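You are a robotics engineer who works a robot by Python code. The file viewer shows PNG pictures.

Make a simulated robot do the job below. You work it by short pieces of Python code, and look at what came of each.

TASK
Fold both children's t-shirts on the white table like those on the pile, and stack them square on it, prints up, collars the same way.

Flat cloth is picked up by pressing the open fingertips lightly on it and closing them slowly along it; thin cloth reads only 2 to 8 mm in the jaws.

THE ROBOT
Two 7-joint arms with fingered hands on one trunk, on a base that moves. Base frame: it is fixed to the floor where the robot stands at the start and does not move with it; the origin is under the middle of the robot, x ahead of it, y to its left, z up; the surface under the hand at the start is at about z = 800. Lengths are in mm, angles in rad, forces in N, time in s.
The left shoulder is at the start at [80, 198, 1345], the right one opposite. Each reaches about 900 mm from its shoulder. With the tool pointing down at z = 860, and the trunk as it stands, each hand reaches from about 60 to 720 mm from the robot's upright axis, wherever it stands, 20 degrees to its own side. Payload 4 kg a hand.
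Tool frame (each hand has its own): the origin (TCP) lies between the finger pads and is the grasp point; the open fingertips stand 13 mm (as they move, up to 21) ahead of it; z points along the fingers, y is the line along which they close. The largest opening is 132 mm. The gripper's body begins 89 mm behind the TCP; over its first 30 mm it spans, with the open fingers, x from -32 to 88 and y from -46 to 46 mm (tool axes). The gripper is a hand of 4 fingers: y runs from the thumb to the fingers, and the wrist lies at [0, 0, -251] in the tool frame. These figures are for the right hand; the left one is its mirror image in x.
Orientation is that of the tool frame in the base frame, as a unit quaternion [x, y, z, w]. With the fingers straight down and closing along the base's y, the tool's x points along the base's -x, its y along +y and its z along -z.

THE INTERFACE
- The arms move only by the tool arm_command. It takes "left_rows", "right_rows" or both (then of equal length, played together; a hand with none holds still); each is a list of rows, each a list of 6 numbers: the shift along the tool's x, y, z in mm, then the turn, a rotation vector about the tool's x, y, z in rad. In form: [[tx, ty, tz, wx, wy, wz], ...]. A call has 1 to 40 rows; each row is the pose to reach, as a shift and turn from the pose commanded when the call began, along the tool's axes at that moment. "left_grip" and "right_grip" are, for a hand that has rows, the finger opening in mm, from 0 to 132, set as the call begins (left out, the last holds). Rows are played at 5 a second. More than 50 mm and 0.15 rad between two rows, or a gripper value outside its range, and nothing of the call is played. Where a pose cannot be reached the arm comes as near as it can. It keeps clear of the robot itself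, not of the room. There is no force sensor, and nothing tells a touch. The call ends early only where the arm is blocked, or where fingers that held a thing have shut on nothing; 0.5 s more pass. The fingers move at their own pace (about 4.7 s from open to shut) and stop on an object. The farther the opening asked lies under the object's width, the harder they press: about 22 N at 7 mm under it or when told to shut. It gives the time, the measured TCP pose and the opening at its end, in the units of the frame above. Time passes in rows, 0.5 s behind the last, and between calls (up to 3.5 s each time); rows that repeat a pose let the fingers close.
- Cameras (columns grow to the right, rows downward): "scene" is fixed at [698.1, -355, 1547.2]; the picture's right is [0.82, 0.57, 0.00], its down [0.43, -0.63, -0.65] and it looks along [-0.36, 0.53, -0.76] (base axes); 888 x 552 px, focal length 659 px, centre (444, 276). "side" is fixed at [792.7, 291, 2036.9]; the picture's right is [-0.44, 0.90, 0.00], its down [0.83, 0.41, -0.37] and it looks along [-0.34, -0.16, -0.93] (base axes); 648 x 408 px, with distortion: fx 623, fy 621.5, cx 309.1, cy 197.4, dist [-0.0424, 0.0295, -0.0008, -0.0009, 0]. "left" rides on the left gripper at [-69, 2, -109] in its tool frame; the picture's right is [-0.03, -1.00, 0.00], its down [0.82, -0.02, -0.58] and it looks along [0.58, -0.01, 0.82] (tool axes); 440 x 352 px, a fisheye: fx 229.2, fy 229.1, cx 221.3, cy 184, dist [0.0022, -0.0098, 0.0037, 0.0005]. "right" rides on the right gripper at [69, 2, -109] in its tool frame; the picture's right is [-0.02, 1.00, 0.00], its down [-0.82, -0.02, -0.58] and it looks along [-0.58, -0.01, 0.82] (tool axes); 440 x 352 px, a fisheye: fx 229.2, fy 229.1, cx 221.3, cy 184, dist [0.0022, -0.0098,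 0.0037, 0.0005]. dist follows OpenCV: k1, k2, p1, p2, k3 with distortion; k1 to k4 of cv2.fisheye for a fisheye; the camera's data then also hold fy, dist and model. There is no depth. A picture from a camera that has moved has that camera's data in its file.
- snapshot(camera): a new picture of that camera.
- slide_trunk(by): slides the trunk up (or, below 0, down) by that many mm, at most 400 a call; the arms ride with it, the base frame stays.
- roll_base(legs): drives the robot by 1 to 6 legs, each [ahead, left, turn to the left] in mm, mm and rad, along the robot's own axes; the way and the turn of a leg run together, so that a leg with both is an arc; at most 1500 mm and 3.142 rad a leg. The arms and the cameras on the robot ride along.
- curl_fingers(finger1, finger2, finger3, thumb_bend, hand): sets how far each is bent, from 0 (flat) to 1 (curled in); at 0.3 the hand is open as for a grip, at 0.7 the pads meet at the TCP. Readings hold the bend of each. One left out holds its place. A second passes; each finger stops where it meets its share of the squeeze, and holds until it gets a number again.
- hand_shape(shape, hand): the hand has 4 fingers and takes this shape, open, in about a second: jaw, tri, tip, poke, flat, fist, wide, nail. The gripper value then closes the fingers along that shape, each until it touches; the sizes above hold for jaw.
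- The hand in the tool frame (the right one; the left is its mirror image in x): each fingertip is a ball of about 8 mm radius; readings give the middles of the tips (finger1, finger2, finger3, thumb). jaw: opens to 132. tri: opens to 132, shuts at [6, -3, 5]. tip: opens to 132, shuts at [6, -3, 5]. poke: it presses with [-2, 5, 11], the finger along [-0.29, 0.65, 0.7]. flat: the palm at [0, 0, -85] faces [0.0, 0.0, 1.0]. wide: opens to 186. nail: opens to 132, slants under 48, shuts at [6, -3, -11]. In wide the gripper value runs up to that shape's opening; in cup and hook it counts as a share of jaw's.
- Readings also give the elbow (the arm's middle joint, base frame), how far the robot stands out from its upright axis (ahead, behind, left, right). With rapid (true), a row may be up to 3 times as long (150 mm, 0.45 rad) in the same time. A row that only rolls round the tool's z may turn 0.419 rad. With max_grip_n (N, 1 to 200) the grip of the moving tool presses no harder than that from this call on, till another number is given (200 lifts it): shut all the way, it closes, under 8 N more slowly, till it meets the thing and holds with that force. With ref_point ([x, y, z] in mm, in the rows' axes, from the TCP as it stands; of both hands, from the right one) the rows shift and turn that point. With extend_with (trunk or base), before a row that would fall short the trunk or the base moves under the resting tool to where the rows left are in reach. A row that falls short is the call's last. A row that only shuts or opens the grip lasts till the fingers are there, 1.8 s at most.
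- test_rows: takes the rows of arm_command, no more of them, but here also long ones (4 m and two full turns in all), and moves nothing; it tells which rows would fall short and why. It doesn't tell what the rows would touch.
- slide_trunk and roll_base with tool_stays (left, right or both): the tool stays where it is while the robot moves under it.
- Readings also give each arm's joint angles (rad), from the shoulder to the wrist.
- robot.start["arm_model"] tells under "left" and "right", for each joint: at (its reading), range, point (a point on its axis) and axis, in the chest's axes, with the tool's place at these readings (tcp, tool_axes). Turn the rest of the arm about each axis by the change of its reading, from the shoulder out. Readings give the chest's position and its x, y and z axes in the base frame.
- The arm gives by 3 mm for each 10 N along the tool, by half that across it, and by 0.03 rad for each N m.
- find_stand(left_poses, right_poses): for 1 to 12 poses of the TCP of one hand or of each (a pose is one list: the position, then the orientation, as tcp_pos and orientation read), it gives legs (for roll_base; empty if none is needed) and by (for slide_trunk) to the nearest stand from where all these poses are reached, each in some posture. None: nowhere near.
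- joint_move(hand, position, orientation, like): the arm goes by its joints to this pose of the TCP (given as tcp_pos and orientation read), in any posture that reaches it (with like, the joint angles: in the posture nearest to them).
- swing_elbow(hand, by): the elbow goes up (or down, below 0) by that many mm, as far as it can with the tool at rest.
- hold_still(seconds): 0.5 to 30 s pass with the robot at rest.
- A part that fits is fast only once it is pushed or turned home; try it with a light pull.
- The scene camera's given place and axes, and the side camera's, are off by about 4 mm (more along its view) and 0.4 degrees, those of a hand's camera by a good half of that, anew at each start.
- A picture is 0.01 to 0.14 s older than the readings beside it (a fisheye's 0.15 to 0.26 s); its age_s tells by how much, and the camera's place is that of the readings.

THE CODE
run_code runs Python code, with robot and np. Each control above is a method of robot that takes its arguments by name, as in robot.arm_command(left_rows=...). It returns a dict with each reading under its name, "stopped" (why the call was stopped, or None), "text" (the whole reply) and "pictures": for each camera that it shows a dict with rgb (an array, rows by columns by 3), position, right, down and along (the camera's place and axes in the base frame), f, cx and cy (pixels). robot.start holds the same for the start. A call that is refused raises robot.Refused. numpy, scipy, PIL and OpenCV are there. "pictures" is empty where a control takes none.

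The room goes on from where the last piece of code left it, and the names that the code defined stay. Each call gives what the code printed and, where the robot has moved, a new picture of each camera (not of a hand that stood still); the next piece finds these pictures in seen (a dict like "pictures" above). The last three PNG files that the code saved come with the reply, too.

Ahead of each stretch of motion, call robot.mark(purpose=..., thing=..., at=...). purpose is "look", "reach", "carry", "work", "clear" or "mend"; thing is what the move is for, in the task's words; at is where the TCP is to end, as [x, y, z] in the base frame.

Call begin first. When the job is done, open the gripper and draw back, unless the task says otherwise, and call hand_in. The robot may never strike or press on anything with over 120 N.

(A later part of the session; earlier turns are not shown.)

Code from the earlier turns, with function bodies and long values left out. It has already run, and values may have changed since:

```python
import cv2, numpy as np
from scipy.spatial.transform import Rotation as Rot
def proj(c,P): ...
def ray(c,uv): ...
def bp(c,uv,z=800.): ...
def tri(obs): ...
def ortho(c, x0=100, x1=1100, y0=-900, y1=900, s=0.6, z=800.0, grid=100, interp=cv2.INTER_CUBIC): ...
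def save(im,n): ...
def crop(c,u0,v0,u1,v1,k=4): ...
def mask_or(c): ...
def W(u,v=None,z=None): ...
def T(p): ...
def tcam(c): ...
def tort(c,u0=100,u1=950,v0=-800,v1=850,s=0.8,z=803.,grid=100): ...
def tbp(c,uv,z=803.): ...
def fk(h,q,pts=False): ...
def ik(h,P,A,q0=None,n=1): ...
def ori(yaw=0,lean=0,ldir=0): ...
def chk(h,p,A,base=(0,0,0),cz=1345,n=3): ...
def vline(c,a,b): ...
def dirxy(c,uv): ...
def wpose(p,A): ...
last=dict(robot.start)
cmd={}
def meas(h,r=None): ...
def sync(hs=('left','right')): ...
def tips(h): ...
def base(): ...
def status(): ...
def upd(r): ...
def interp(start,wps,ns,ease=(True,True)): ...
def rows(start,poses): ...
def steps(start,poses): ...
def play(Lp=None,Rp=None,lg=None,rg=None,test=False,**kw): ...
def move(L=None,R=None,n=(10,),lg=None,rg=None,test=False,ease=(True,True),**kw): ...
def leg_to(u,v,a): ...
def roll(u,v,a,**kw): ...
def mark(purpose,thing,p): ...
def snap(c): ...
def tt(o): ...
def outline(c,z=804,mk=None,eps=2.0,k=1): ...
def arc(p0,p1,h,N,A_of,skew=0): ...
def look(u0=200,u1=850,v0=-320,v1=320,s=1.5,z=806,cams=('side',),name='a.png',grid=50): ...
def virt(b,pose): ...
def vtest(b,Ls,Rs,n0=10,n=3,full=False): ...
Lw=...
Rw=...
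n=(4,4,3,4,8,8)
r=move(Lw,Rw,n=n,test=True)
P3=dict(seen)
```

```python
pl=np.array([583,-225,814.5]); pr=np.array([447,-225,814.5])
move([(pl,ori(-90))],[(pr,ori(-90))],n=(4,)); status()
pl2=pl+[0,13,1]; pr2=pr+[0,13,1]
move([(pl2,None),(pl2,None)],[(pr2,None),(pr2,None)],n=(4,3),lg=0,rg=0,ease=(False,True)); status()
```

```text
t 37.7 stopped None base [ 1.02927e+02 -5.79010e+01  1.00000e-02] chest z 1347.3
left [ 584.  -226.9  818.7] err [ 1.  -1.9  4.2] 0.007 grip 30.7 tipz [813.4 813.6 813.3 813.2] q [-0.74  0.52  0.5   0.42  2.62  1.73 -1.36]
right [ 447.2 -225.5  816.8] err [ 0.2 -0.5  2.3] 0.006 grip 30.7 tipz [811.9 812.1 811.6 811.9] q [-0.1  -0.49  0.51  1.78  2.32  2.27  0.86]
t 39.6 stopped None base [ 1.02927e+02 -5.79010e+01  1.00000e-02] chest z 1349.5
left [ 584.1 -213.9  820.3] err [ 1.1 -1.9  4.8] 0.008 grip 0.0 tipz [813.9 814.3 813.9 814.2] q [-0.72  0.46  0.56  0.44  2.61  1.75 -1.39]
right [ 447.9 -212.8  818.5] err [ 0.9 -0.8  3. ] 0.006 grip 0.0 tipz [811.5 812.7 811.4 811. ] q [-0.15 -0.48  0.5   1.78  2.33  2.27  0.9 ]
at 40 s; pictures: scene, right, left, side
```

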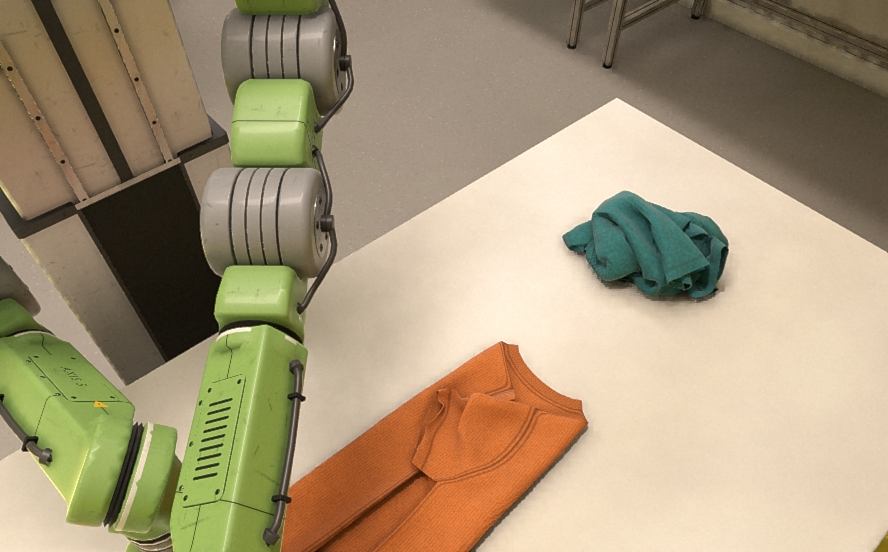

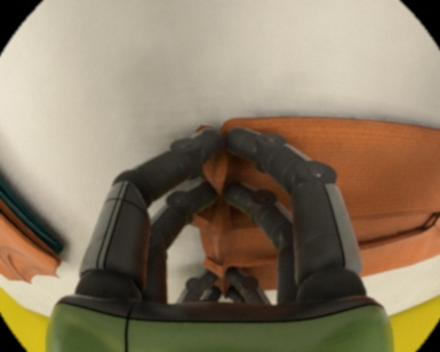

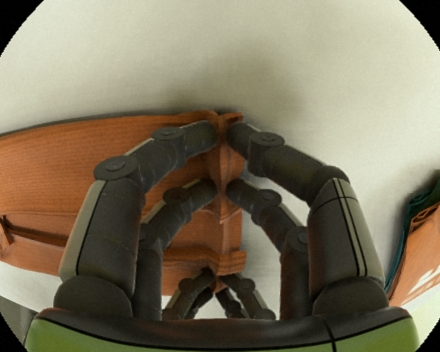

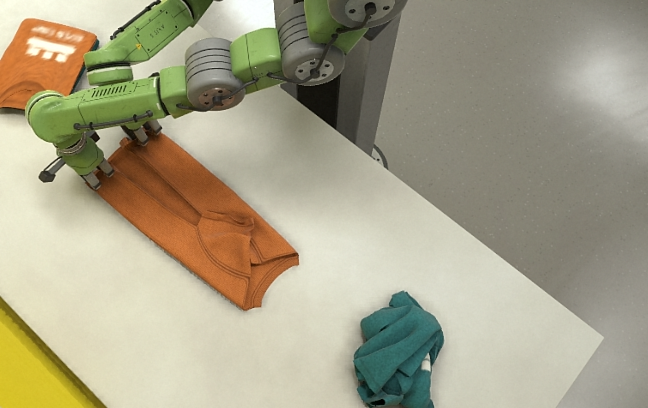

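```python
save(np.hstack([crop(snap('left'),160,90,290,310,5),crop(snap('right'),160,90,290,310,5)]),'b.png')
```

```text
at 40 s; pictures: b.png
```

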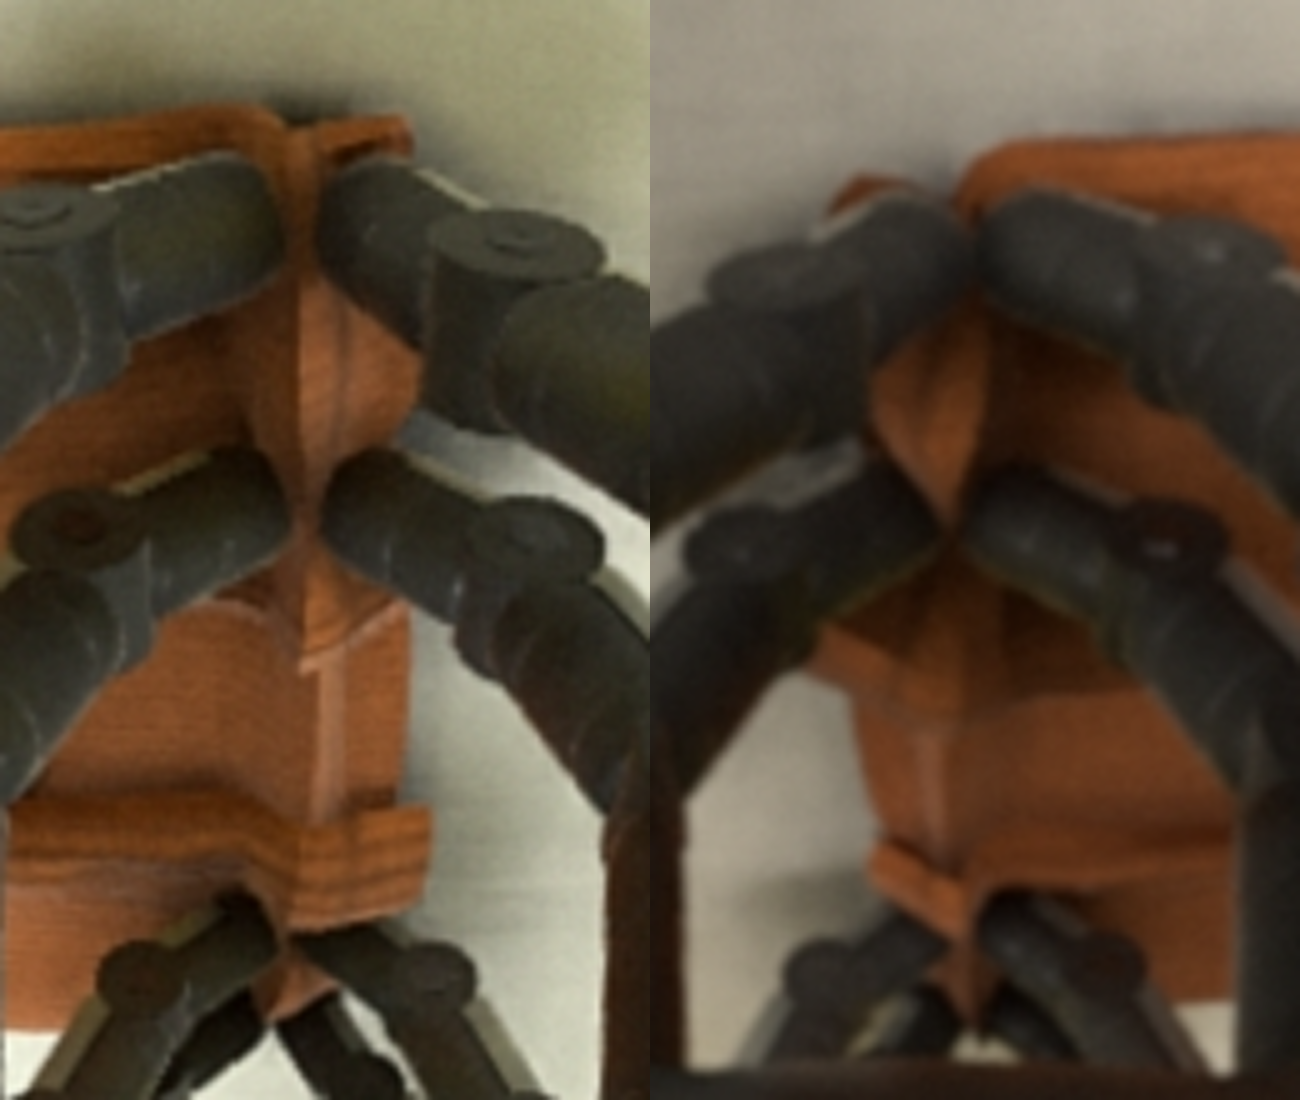

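```python
Lw=[((581,-200,870),ori(-90)),((578,-165,925),ori(-90))]; Rw=[((445,-200,870),ori(-90)),((442,-165,925),ori(-90))]
r=move(Lw,Rw,n=(4,4),test=True)
if 'every row is in reach' in r['text']:
    mark('work','fold orange t-shirt in half',(576,183,838)); move(Lw,Rw,n=(4,4)); status()
    b=base(); roll(b[0],b[1]+310,0.01); status(); look()
```

```text
left rows 8 max step [20.797  0.   ]
right rows 8 max step [20.797  0.   ]
every row is in reach
left fingertips at the last pose, as now bent (base frame): [[537.0, -304.0, 921.0], [501.0, -296.0, 921.0], [497.0, -313.0, 921.0], [533.0, -320.0, 921.0]]
right fingertips at the last pose, as now bent (base frame): [[370.0, -260.0, 919.0], [404.0, -271.0, 921.0], [399.0, -287.0, 919.0], [366.0, -274.0, 919.0]]
t 42.4 stopped None base [ 1.02927e+02 -5.79010e+01  1.00000e-02] chest z 1349.4
left [ 578.6 -165.8  926.7] err [ 0.6 -0.8  1.7] 0.008 grip 0.0 tipz [920.7 921.2 920.6 920.8] q [-0.66  0.14  1.07  0.54  2.38  2.18 -1.68]
right [ 441.5 -165.9  925.8] err [-0.5 -0.9  0.8] 0.006 grip 0.0 tipz [918.9 920.7 918.3 918.4] q [-0.32 -0.66  0.99  1.72  1.9   2.81  0.65]
t 44.7 stopped None base [9.70280e+01 2.46693e+02 1.10000e-02] chest z 1349.4
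left [579.5 139.6 926.4] err [0. 0. 0.] 0.0 grip 0.0 tipz [920.4 920.9 920.3 920.5] q [-0.66  0.14  1.07  0.54  2.38  2.18 -1.68]
right [443.  139.1 925.2] err [0. 0. 0.] 0.0 grip 0.0 tipz [918.3 920.1 917.7 917.8] q [-0.32 -0.68  1.02  1.7   1.93  2.78  0.68]
at 45 s; pictures: scene, right, left, side, a.png
```

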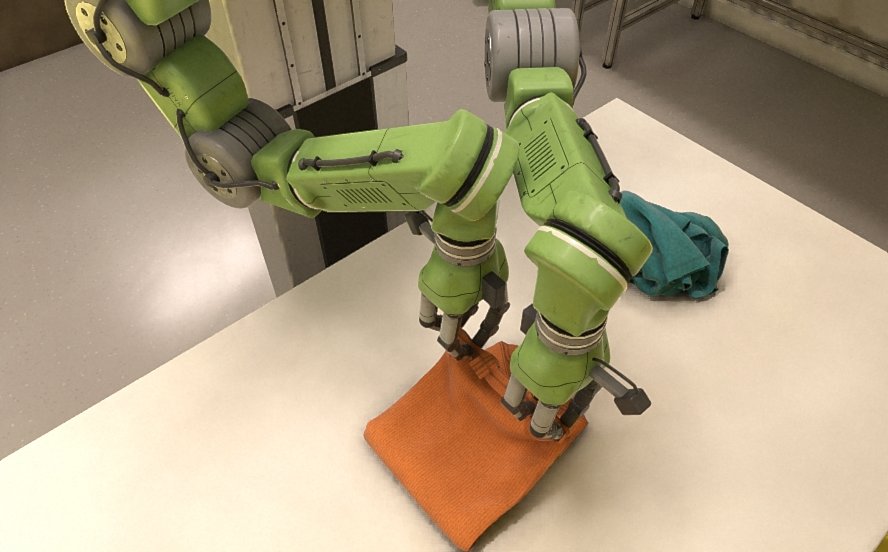

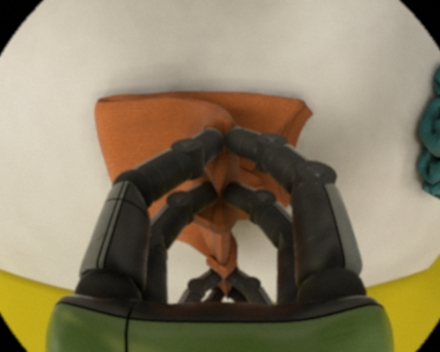

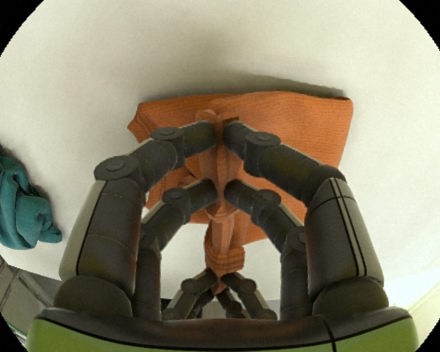

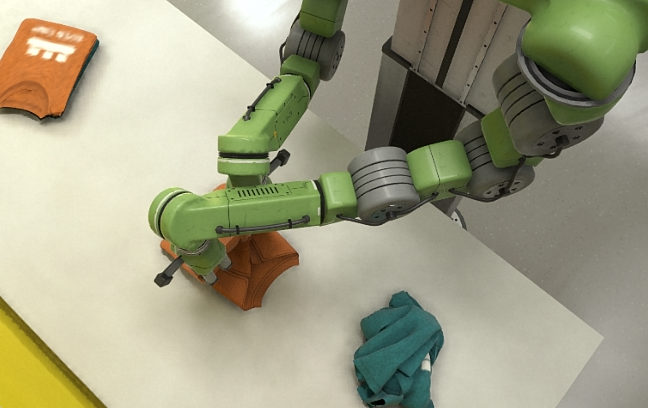

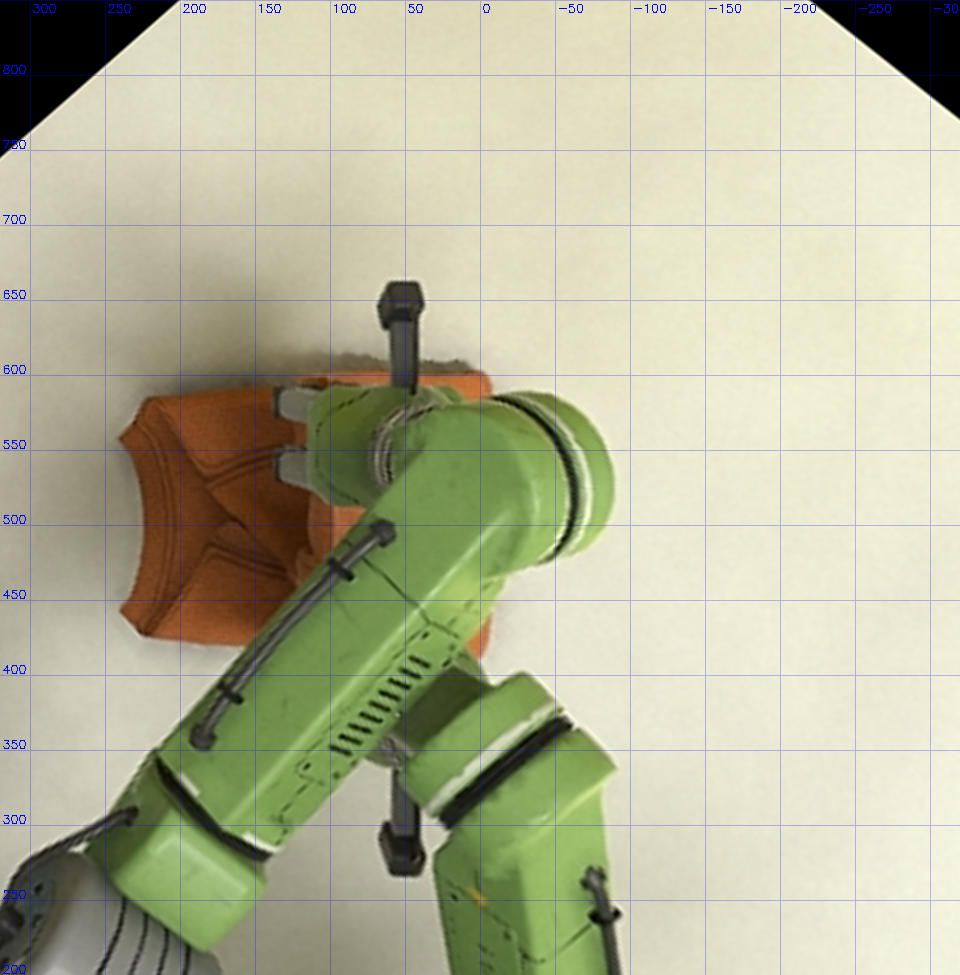

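```python
Lw=[((576,172,880),ori(-90)),((574,186,838),ori(-90))]; Rw=[((440,172,880),ori(-90)),((438,186,838),ori(-90))]
r=move(Lw,Rw,n=(4,4),test=True)
if 'every row is in reach' in r['text']:
    move(Lw,Rw,n=(4,4)); status()
    r=move([((574,240,834),ori(-90))],[((438,240,834),ori(-90))],n=(6,),test=True)
    look(250,700,-100,350,1.5,812,('side','scene'))
```

```text
left rows 8 max step [1.7428e+01 1.0000e-03]
right rows 8 max step [1.7197e+01 3.0000e-03]
right hand would fall short: row 7 (row 7: the arm would meet the other arm; short by 6.0 mm and 0.0 rad; the last pose is in reach with the trunk moved by 50.0 mm; with extend_with the robot looks for a place from which the rows are in reach)
left fingertips at the last pose, as now bent (base frame): [[623.0, 40.0, 832.0], [588.0, 47.0, 832.0], [583.0, 30.0, 832.0], [620.0, 23.0, 832.0]]
right fingertips at the last pose, as now bent (base frame): [[457.0, 84.0, 831.0], [491.0, 72.0, 833.0], [487.0, 56.0, 831.0], [453.0, 69.0, 831.0]]
at 45 s; pictures: scene, left, side
```

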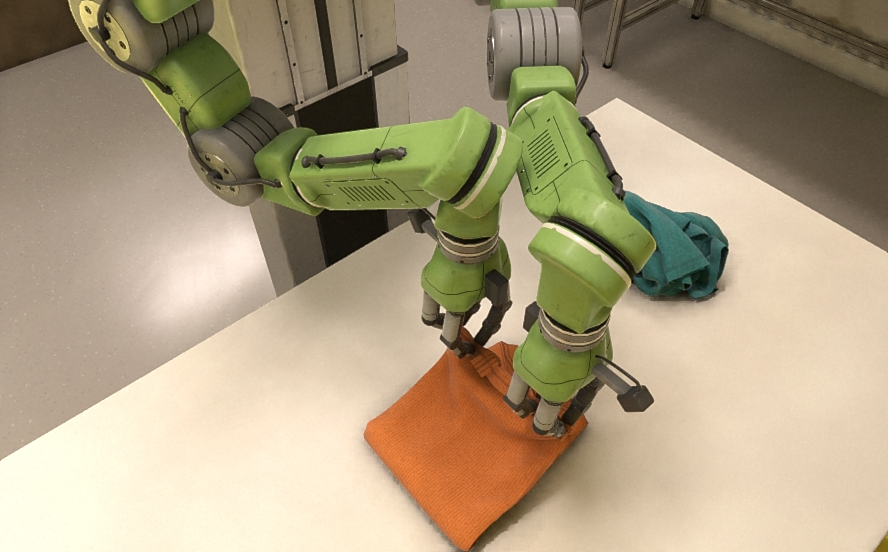

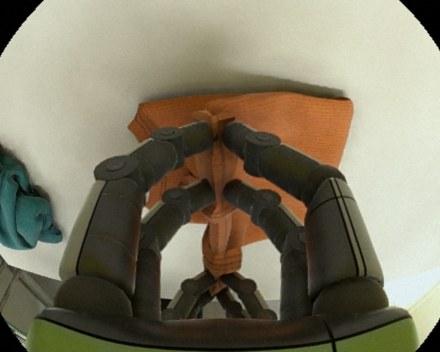

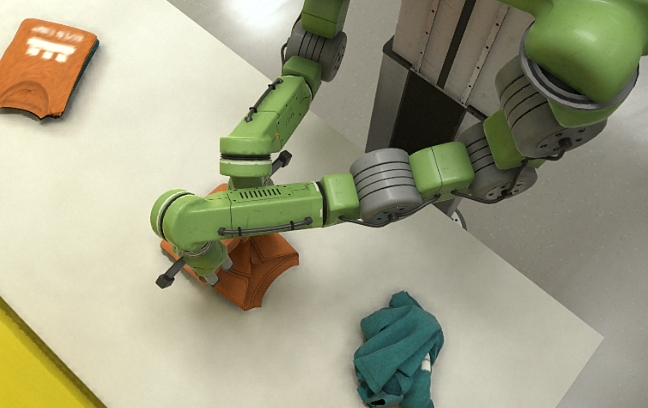

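```python
upd(robot.slide_trunk(by=70,tool_stays='both')); status(); sync()
r=move(Lw,Rw,n=(4,4),test=True)
r2=move(Lw+[((574,240,834),ori(-90))],Rw+[((438,240,834),ori(-90))],n=(4,4,6),test=True)
if 'every row is in reach' in r['text']:
    move(Lw,Rw,n=(4,4)); status()
    look(250,700,-100,350,1.5,812,('side','scene'))
```

```text
t 47.2 stopped None base [9.97970e+01 2.49502e+02 4.00000e-03] chest z 1361.5
left [579.3 142.3 925.5] err [-0.2  2.7 -0.9] 0.003 grip 0.0 tipz [919.5 920.  919.4 919.6] q [-0.66  0.14  1.09  0.47  2.43  2.1  -1.63]
right [443.  142.2 924.2] err [-0.   3.1 -1. ] 0.004 grip 0.0 tipz [917.3 919.1 916.7 916.8] q [-0.32 -0.66  0.96  1.7   2.01  2.68  0.76]
left rows 8 max step [1.6701e+01 2.0000e-03]
right rows 8 max step [1.6371e+01 2.0000e-03]
right hand would fall short: row 7, 8 (row 7: the arm would meet the other arm; short by 6.0 mm and 0.0 rad; another posture of the arm reaches the last pose; with extend_with the robot looks for a place from which the rows are in reach)
left fingertips at the last pose, as now bent (base frame): [[623.0, 37.0, 832.0], [587.0, 45.0, 832.0], [583.0, 28.0, 832.0], [619.0, 21.0, 832.0]]
right fingertips at the last pose, as now bent (base frame): [[456.0, 82.0, 831.0], [491.0, 70.0, 833.0], [486.0, 54.0, 831.0], [453.0, 67.0, 831.0]]
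left rows 14 max step [1.6701e+01 2.0000e-03]
right rows 14 max step [1.6371e+01 2.0000e-03]
right hand would fall short: row 7, 8, 9, 10, 11, 12, 13, 14 (row 7: the arm would meet the other arm; short by 4.0 mm and 0.0 rad; the last pose is in reach with the trunk moved by 50.0 mm; with extend_with the robot looks for a place from which the rows are in reach)
left fingertips at the last pose, as now bent (base frame): [[637.0, 90.0, 828.0], [601.0, 97.0, 828.0], [597.0, 81.0, 828.0], [633.0, 73.0, 828.0]]
right fingertips at the last pose, as now bent (base frame): [[470.0, 134.0, 827.0], [505.0, 123.0, 829.0], [500.0, 106.0, 827.0], [467.0, 119.0, 827.0]]
at 47 s; pictures: scene, side
```

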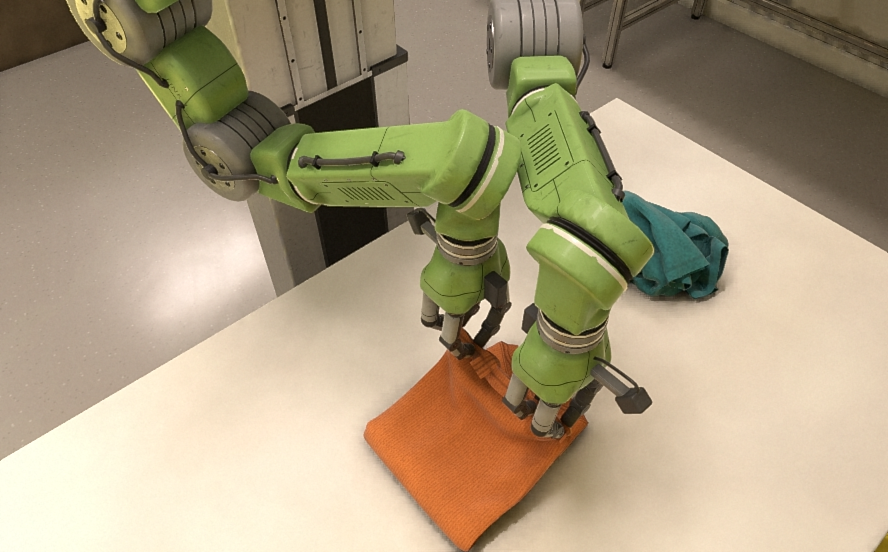

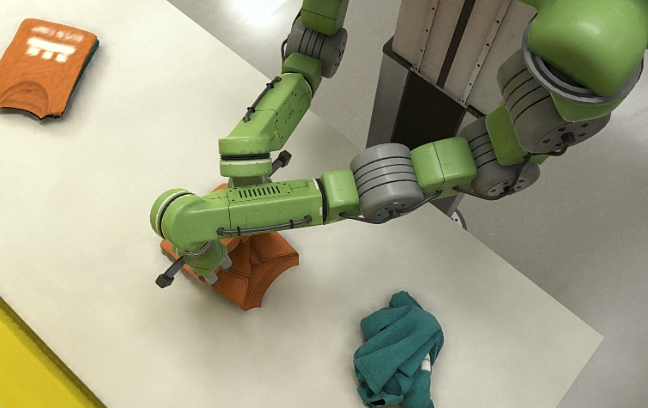

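```python
print(last['text'][:700])
b=base()
for db in(60,100,140):
    bb=(b[0],b[1]+db,b[2])
    print(db,vtest(bb,[(cmd['left'][0],ori(-90))]+Lw+[((574,240,834),ori(-90))],[(cmd['right'][0],ori(-90))]+Rw+[((438,240,834),ori(-90))],n0=4))
```

```text
time_s: 47.2
left_tcp_pos: [596.4, -12.0, 925.5]
left_orientation: [0.128, 0.992, -0.002, 0.001]
left_gripper_width: 0.0
left_shape: jaw
left_bend: [0.69, 0.7, 0.69, 0.7]
left_fingertips: [[-17.5, 9.8, 6.0], [18.2, 7.9, 5.4], [17.5, -8.5, 6.1], [-19.2, -7.0, 6.0]]
left_joint angles: [-0.66, 0.136, 1.094, 0.473, 2.428, 2.098, -1.63]
left_elbow: [407.0, 234.0, 1173.0]
right_tcp_pos: [464.7, 23.1, 924.2]
right_orientation: [0.128, 0.992, 0.002, -0.001]
right_gripper_width: 0.0
right_shape: jaw
right_bend: [0.68, 0.7, 0.69, 0.7]
right_fingertips: [[17.2, 9.8, 7.0], [-18.1, 7.2, 5.1], [-17.1, -9.3, 7.4], [18.3, -5.7, 7.4]]
right_joint angles: [-0.325, -0.66, 0.965, 1.702, 2.009, 2.684, 0.763]
rig
60 right hand would fall short: row 12, 13 (row 12: the arm would meet the other arm; short by 4.0 mm and 0.0 rad; another posture of the arm reaches the last pose; with extend_with the robot looks for a place from which the rows are in reach)
100 every row is in reach
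140 every row is in reach
at 47 s; pictures: scene, side
```

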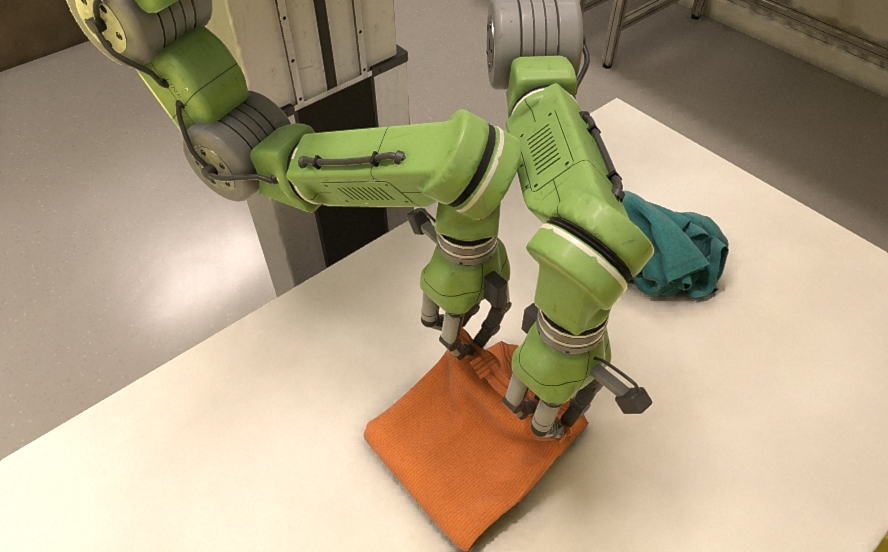

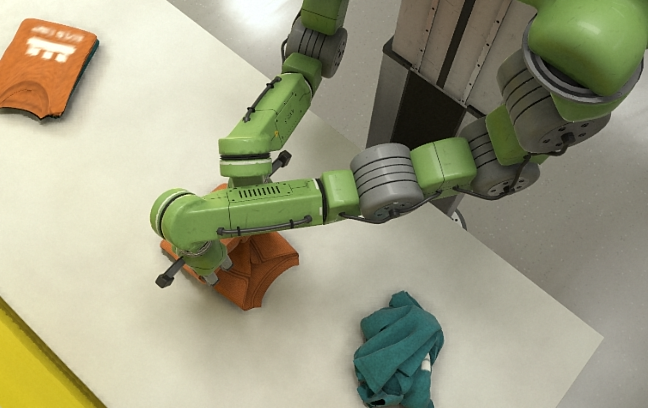

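```python
print(last['text'][700:])
b=base(); roll(b[0],b[1]+100,b[2],tool_stays='both'); status(); print(last['text'][-400:])
r=move(Lw,Rw,n=(4,4),test=True)
if 'every row is in reach' in r['text']:
    move(Lw,Rw,n=(4,4)); status()
    look(250,700,-100,350,1.5,812,('side','scene'))
```

```text
ht_elbow: [172.0, 3.0, 1080.0]
right hand out of reach, approached as far as the arm can: row 1
trunk travel left (down, up): [-771.0, 69.0]
robot x, y, heading: [160.8, 215.3, -0.257]
stands out: [570.0, 280.0, 290.0, 300.0]
chest position: [164.1, 213.9, 1361.5]
chest axes: [[0.968, -0.2511, -0.0016], [0.2511, 0.968, 0.0008], [0.0013, -0.0011, 1.0]]
t 50.2 stopped None base [1.01323e+02 3.48033e+02 1.00000e-02] chest z 1361.6
left [578.8 139.6 925.7] err [0. 0. 0.] 0.0 grip 0.0 tipz [919.7 920.2 919.6 919.8] q [-0.8   0.56  0.7   0.35  2.5   1.96 -1.41]
right [442.5 139.9 924.3] err [0. 0. 0.] 0.0 grip 0.0 tipz [917.4 919.2 916.8 916.9] q [ 0.05 -0.75  1.03  1.71  2.06  2.62  0.44]
1, -9.3, 7.4], [18.3, -5.7, 7.4]]
right_joint angles: [0.047, -0.752, 1.026, 1.709, 2.059, 2.625, 0.442]
right_elbow: [182.0, 109.0, 1087.0]
trunk travel left (down, up): [-771.0, 69.0]
robot x, y, heading: [187.7, 310.1, -0.251]
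stands out: [570.0, 280.0, 290.0, 280.0]
chest position: [188.5, 307.8, 1361.6]
chest axes: [[0.9679, -0.2511, -0.0017], [0.2511, 0.9679, 0.0014], [0.0013, -0.0017, 1.0]]
left rows 8 max step [1.7235e+01 2.0000e-03]
right rows 8 max step [1.6813e+01 3.0000e-03]
every row is in reach
left fingertips at the last pose, as now bent (base frame): [[623.0, 38.0, 832.0], [587.0, 45.0, 832.0], [583.0, 29.0, 832.0], [619.0, 21.0, 832.0]]
right fingertips at the last pose, as now bent (base frame): [[456.0, 82.0, 831.0], [491.0, 71.0, 833.0], [486.0, 54.0, 831.0], [453.0, 67.0, 831.0]]
t 52.9 stopped None base [1.01323e+02 3.48033e+02 1.00000e-02] chest z 1361.5
left [573.8 186.7 837.9] err [-0.2  0.7 -0.1] 0.005 grip 0.0 tipz [831.9 832.4 831.8 832. ] q [-0.74  0.41  0.63  0.44  2.59  1.78 -1.38]
right [437.8 186.9 838.4] err [-0.2  0.9  0.4] 0.006 grip 0.0 tipz [831.3 833.3 831.1 831. ] q [-0.14 -0.57  0.61  1.77  2.32  2.27  0.89]
at 53 s; pictures: scene, right, left, side, a.png
```

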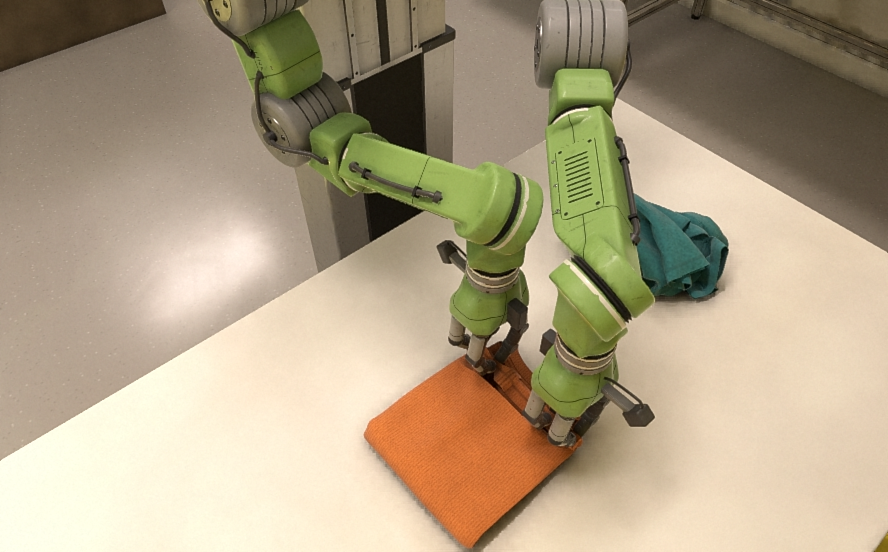

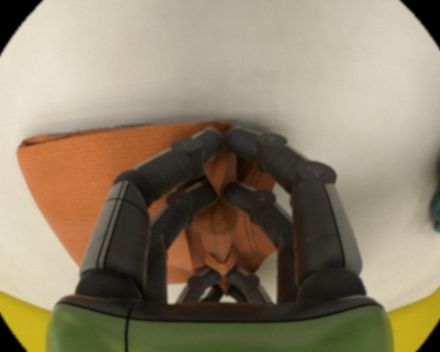

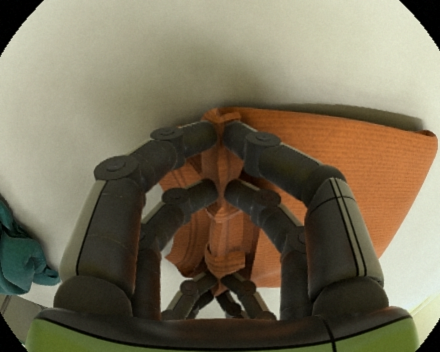

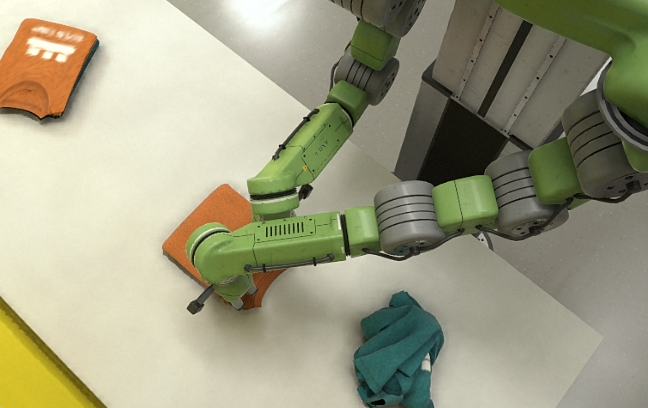

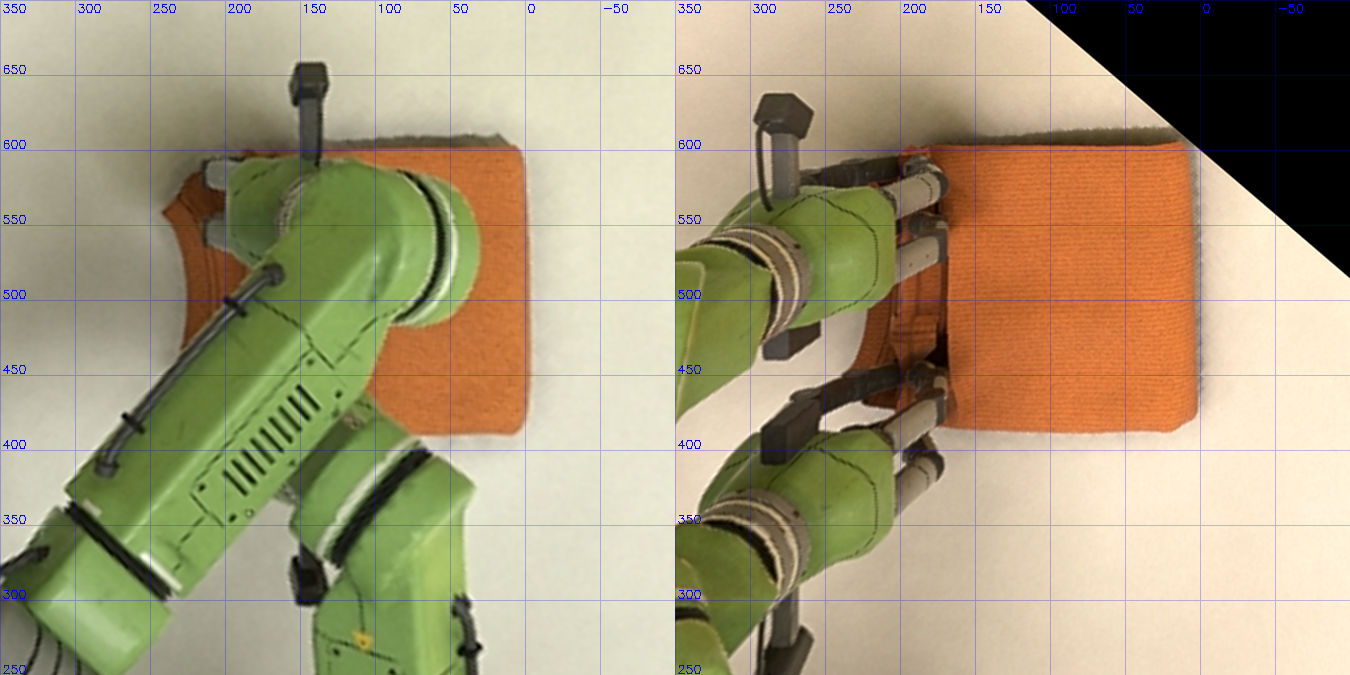

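```python
Lw=[((574,189,836),ori(-90)),((574,218,834),None),((574,245,836),None),((574,225,862),None),((572,200,855),None)]
Rw=[((p[0]-136,p[1],p[2]),a) for p,a in Lw]
n=(3,4,3,3,3)
r=move(Lw,Rw,n=n,test=True)
if 'every row is in reach' in r['text']:
    move(Lw,Rw,n=n,lg=34,rg=34); status()
    look(250,700,-100,350,1.5,815,('side','scene'))
```

```text
left rows 16 max step [14.616  0.   ]
right rows 16 max step [14.616  0.   ]
every row is in reach
left fingertips at the last pose, as now bent (base frame): [[624.0, 52.0, 849.0], [589.0, 59.0, 849.0], [585.0, 43.0, 849.0], [621.0, 35.0, 849.0]]
right fingertips at the last pose, as now bent (base frame): [[458.0, 96.0, 848.0], [492.0, 85.0, 850.0], [488.0, 68.0, 848.0], [454.0, 81.0, 848.0]]
t 61.2 stopped None base [1.01323e+02 3.48033e+02 1.00000e-02] chest z 1358.1
left [571.3 201.3 855. ] err [-0.7  1.3  0. ] 0.004 grip 33.7 tipz [850.8 850.4 849.1 850.4] q [-0.73  0.33  0.65  0.61  2.51  1.94 -1.48]
right [436.1 200.4 854.9] err [ 0.1  0.4 -0.1] 0.005 grip 33.0 tipz [849.5 850.1 850.4 850. ] q [-0.19 -0.63  0.73  1.74  2.27  2.33  0.9 ]
at 61 s; pictures: scene, right, left, side, a.png
```

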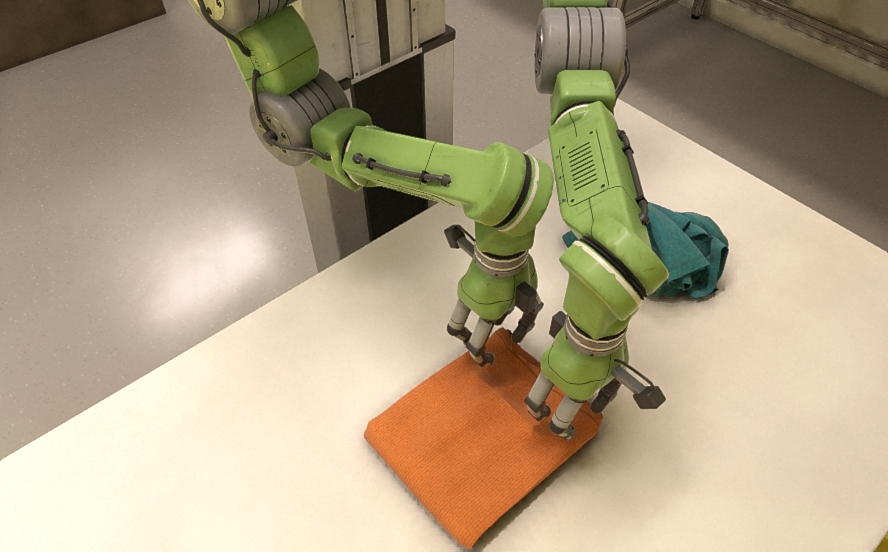

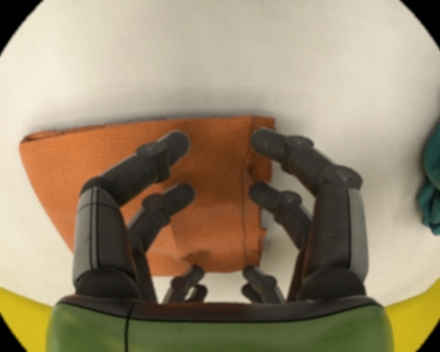

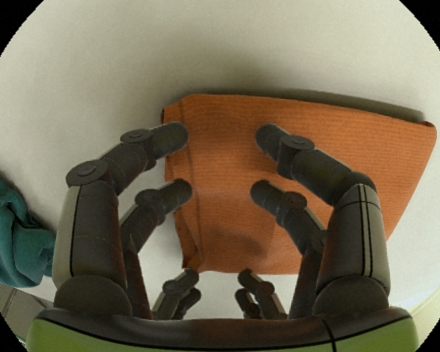

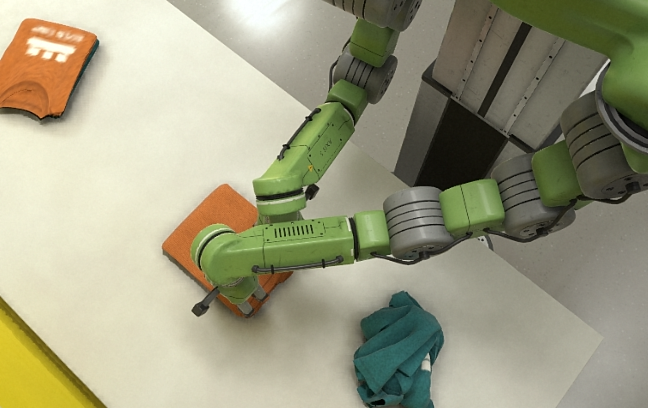

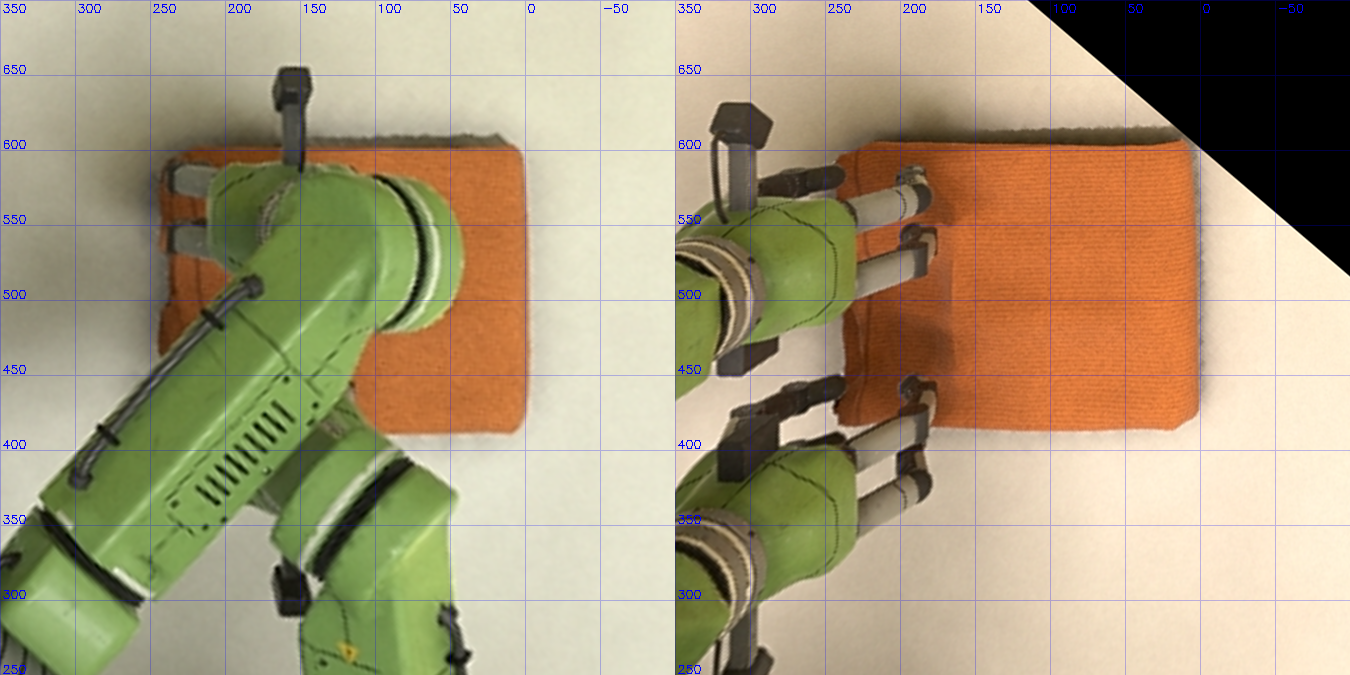

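```python
pl=np.array([573,202,816.5]); pr=np.array([443,202,816.5])
r=move([(pl,ori(-90))],[(pr,ori(-90))],n=(5,),test=True)
if 'every row is in reach' in r['text']:
    mark('reach','folded orange t-shirt',pl)
    move([(pl,ori(-90))],[(pr,ori(-90))],n=(5,)); status()
    pl2=pl+[0,-14,0.5]; pr2=pr+[0,-14,0.5]
    move([(pl2,None),(pl2,None)],[(pr2,None),(pr2,None)],n=(5,3),lg=0,rg=0,ease=(False,True)); status()
    save(np.hstack([crop(snap('left'),140,70,290,310,4),crop(snap('right'),150,70,300,310,4)]),'b.png')
```

```text
left rows 5 max step [10.582  0.   ]
right rows 5 max step [10.752  0.   ]
every row is in reach
left fingertips at the last pose, as now bent (base frame): [[630.0, 68.0, 812.0], [595.0, 77.0, 812.0], [582.0, 28.0, 811.0], [618.0, 19.0, 812.0]]
right fingertips at the last pose, as now bent (base frame): [[469.0, 110.0, 811.0], [504.0, 101.0, 811.0], [491.0, 53.0, 812.0], [456.0, 62.0, 812.0]]
t 62.7 stopped None base [1.01226e+02 3.48007e+02 8.00000e-03] chest z 1358.4
left [572.6 201.7 821.3] err [-0.4 -0.3  4.8] 0.009 grip 34.0 tipz [816.9 816.5 817.2 816.9] q [-0.72  0.39  0.53  0.58  2.58  1.8  -1.42]
right [442.5 203.  820. ] err [-0.5  1.   3.5] 0.01 grip 33.7 tipz [814.4 815.1 815.7 815.2] q [-0.2  -0.55  0.62  1.69  2.37  2.18  1.01]
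t 64.8 stopped None base [1.01323e+02 3.48033e+02 1.00000e-02] chest z 1358.0
left [573.7 188.7 820.4] err [0.7 0.7 3.4] 0.004 grip 6.9 tipz [815.1 816.1 816.3 816.2] q [-0.74  0.46  0.48  0.54  2.59  1.78 -1.39]
right [443.7 189.8 820.3] err [0.7 1.8 3.3] 0.008 grip 0.7 tipz [814.5 814.6 816.9 815.9] q [-0.14 -0.56  0.62  1.7   2.37  2.18  0.95]
at 65 s; pictures: scene, right, left, side, b.png
```

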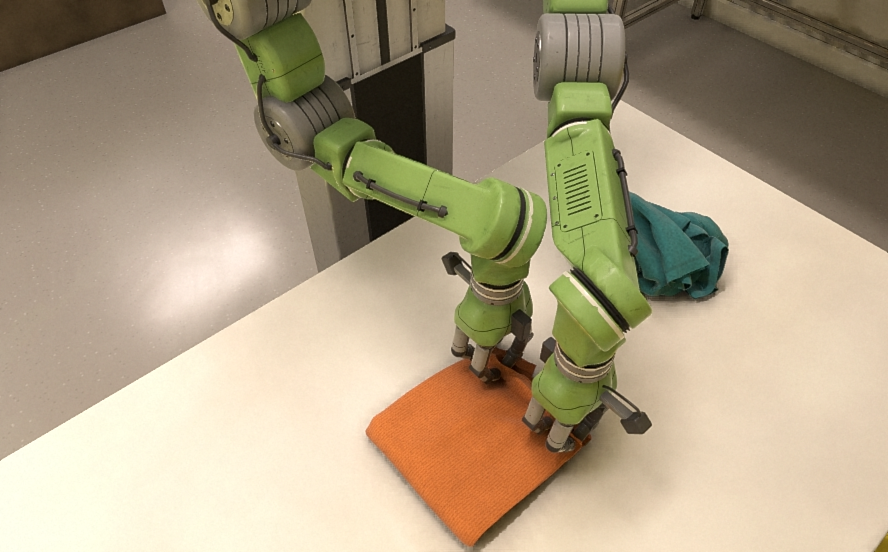

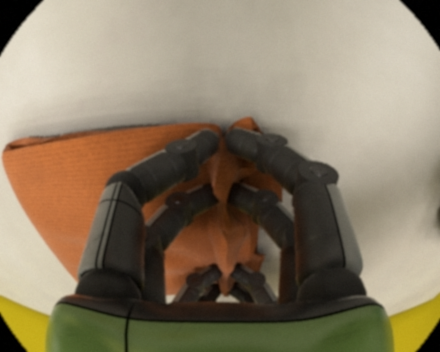

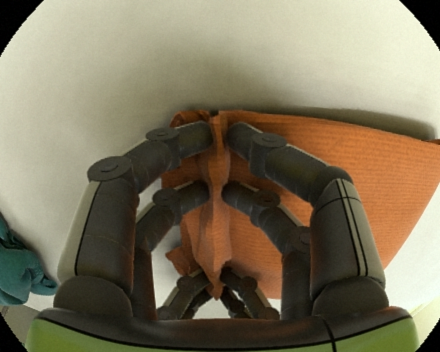

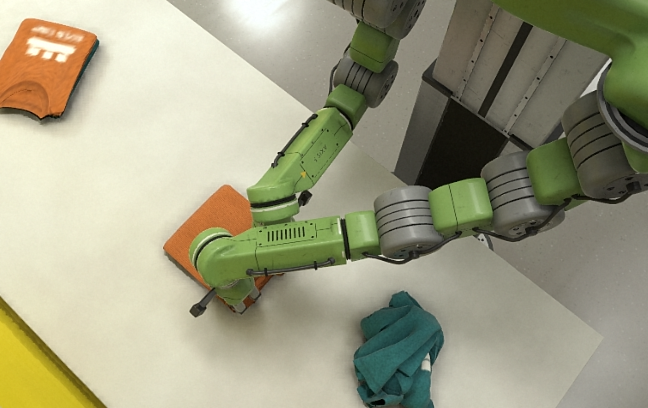

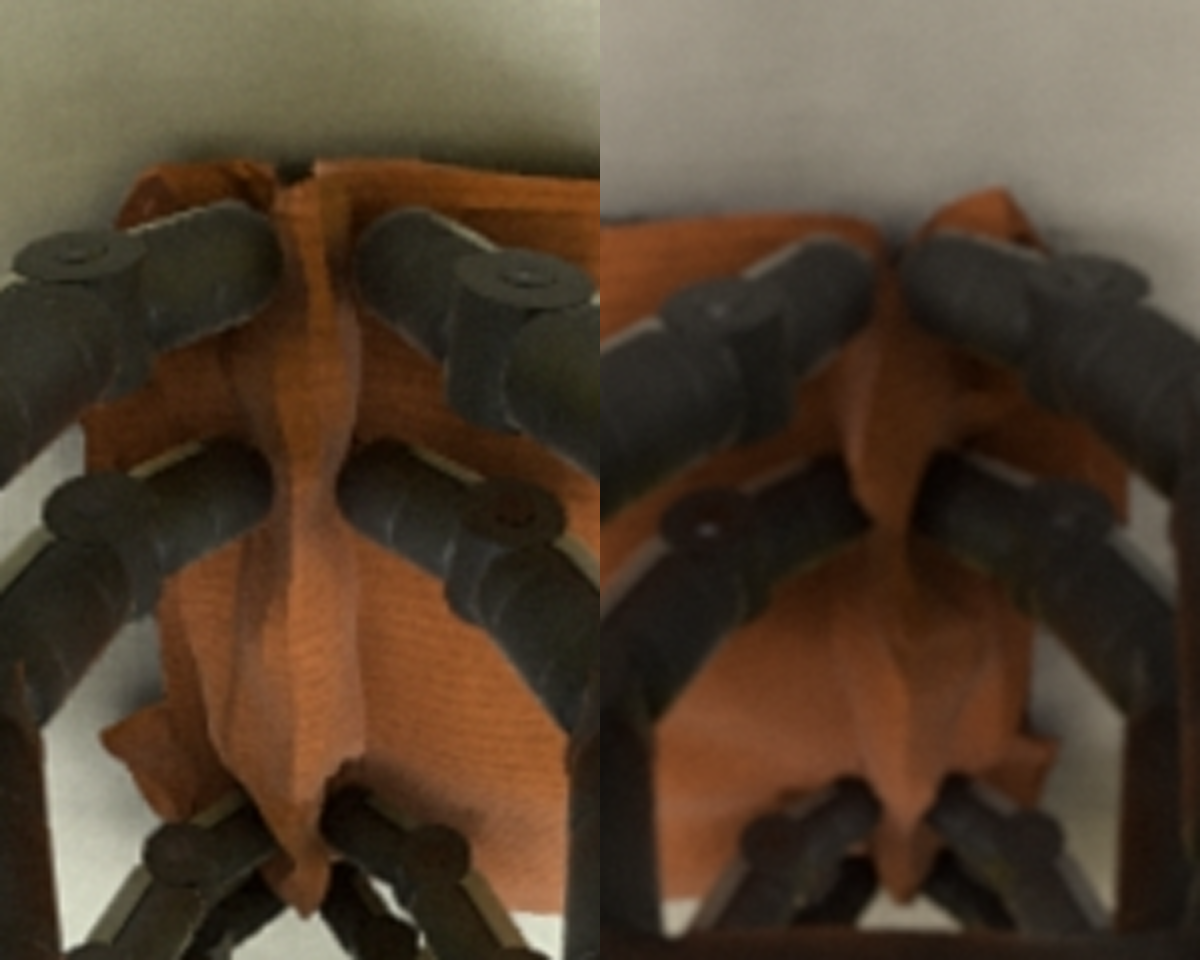

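```python
Lw=[((572,182,900),ori(-90))]; Rw=[((442,182,900),ori(-90))]
r=move(Lw,Rw,n=(7,),test=True)
if 'every row is in reach' in r['text']:
    mark('carry','folded orange t-shirt to the pile',(560,-430,860))
    move(Lw,Rw,n=(7,)); status(); save(crop(snap('scene'),340,280,680,552,3),'b.png')
```

```text
left rows 7 max step [16.402  0.   ]
right rows 7 max step [16.402  0.   ]
every row is in reach
left fingertips at the last pose, as now bent (base frame): [[620.0, 34.0, 895.0], [585.0, 45.0, 896.0], [580.0, 27.0, 897.0], [615.0, 17.0, 896.0]]
right fingertips at the last pose, as now bent (base frame): [[459.0, 77.0, 894.0], [494.0, 67.0, 895.0], [489.0, 50.0, 896.0], [455.0, 61.0, 895.0]]
t 70.3 stopped None base [1.01323e+02 3.48033e+02 1.00000e-02] chest z 1358.1
left [571.8 183.3 900.3] err [-0.2  1.3  0.3] 0.004 grip 6.6 tipz [895.  896.3 896.2 896.1] q [-0.75  0.36  0.73  0.59  2.44  2.07 -1.53]
right [442.2 182.4 900.3] err [0.2 0.4 0.3] 0.005 grip 0.7 tipz [894.5 894.5 896.9 896. ] q [-0.12 -0.7   0.91  1.74  2.12  2.54  0.68]
at 70 s; pictures: scene, right, left, side, b.png
```

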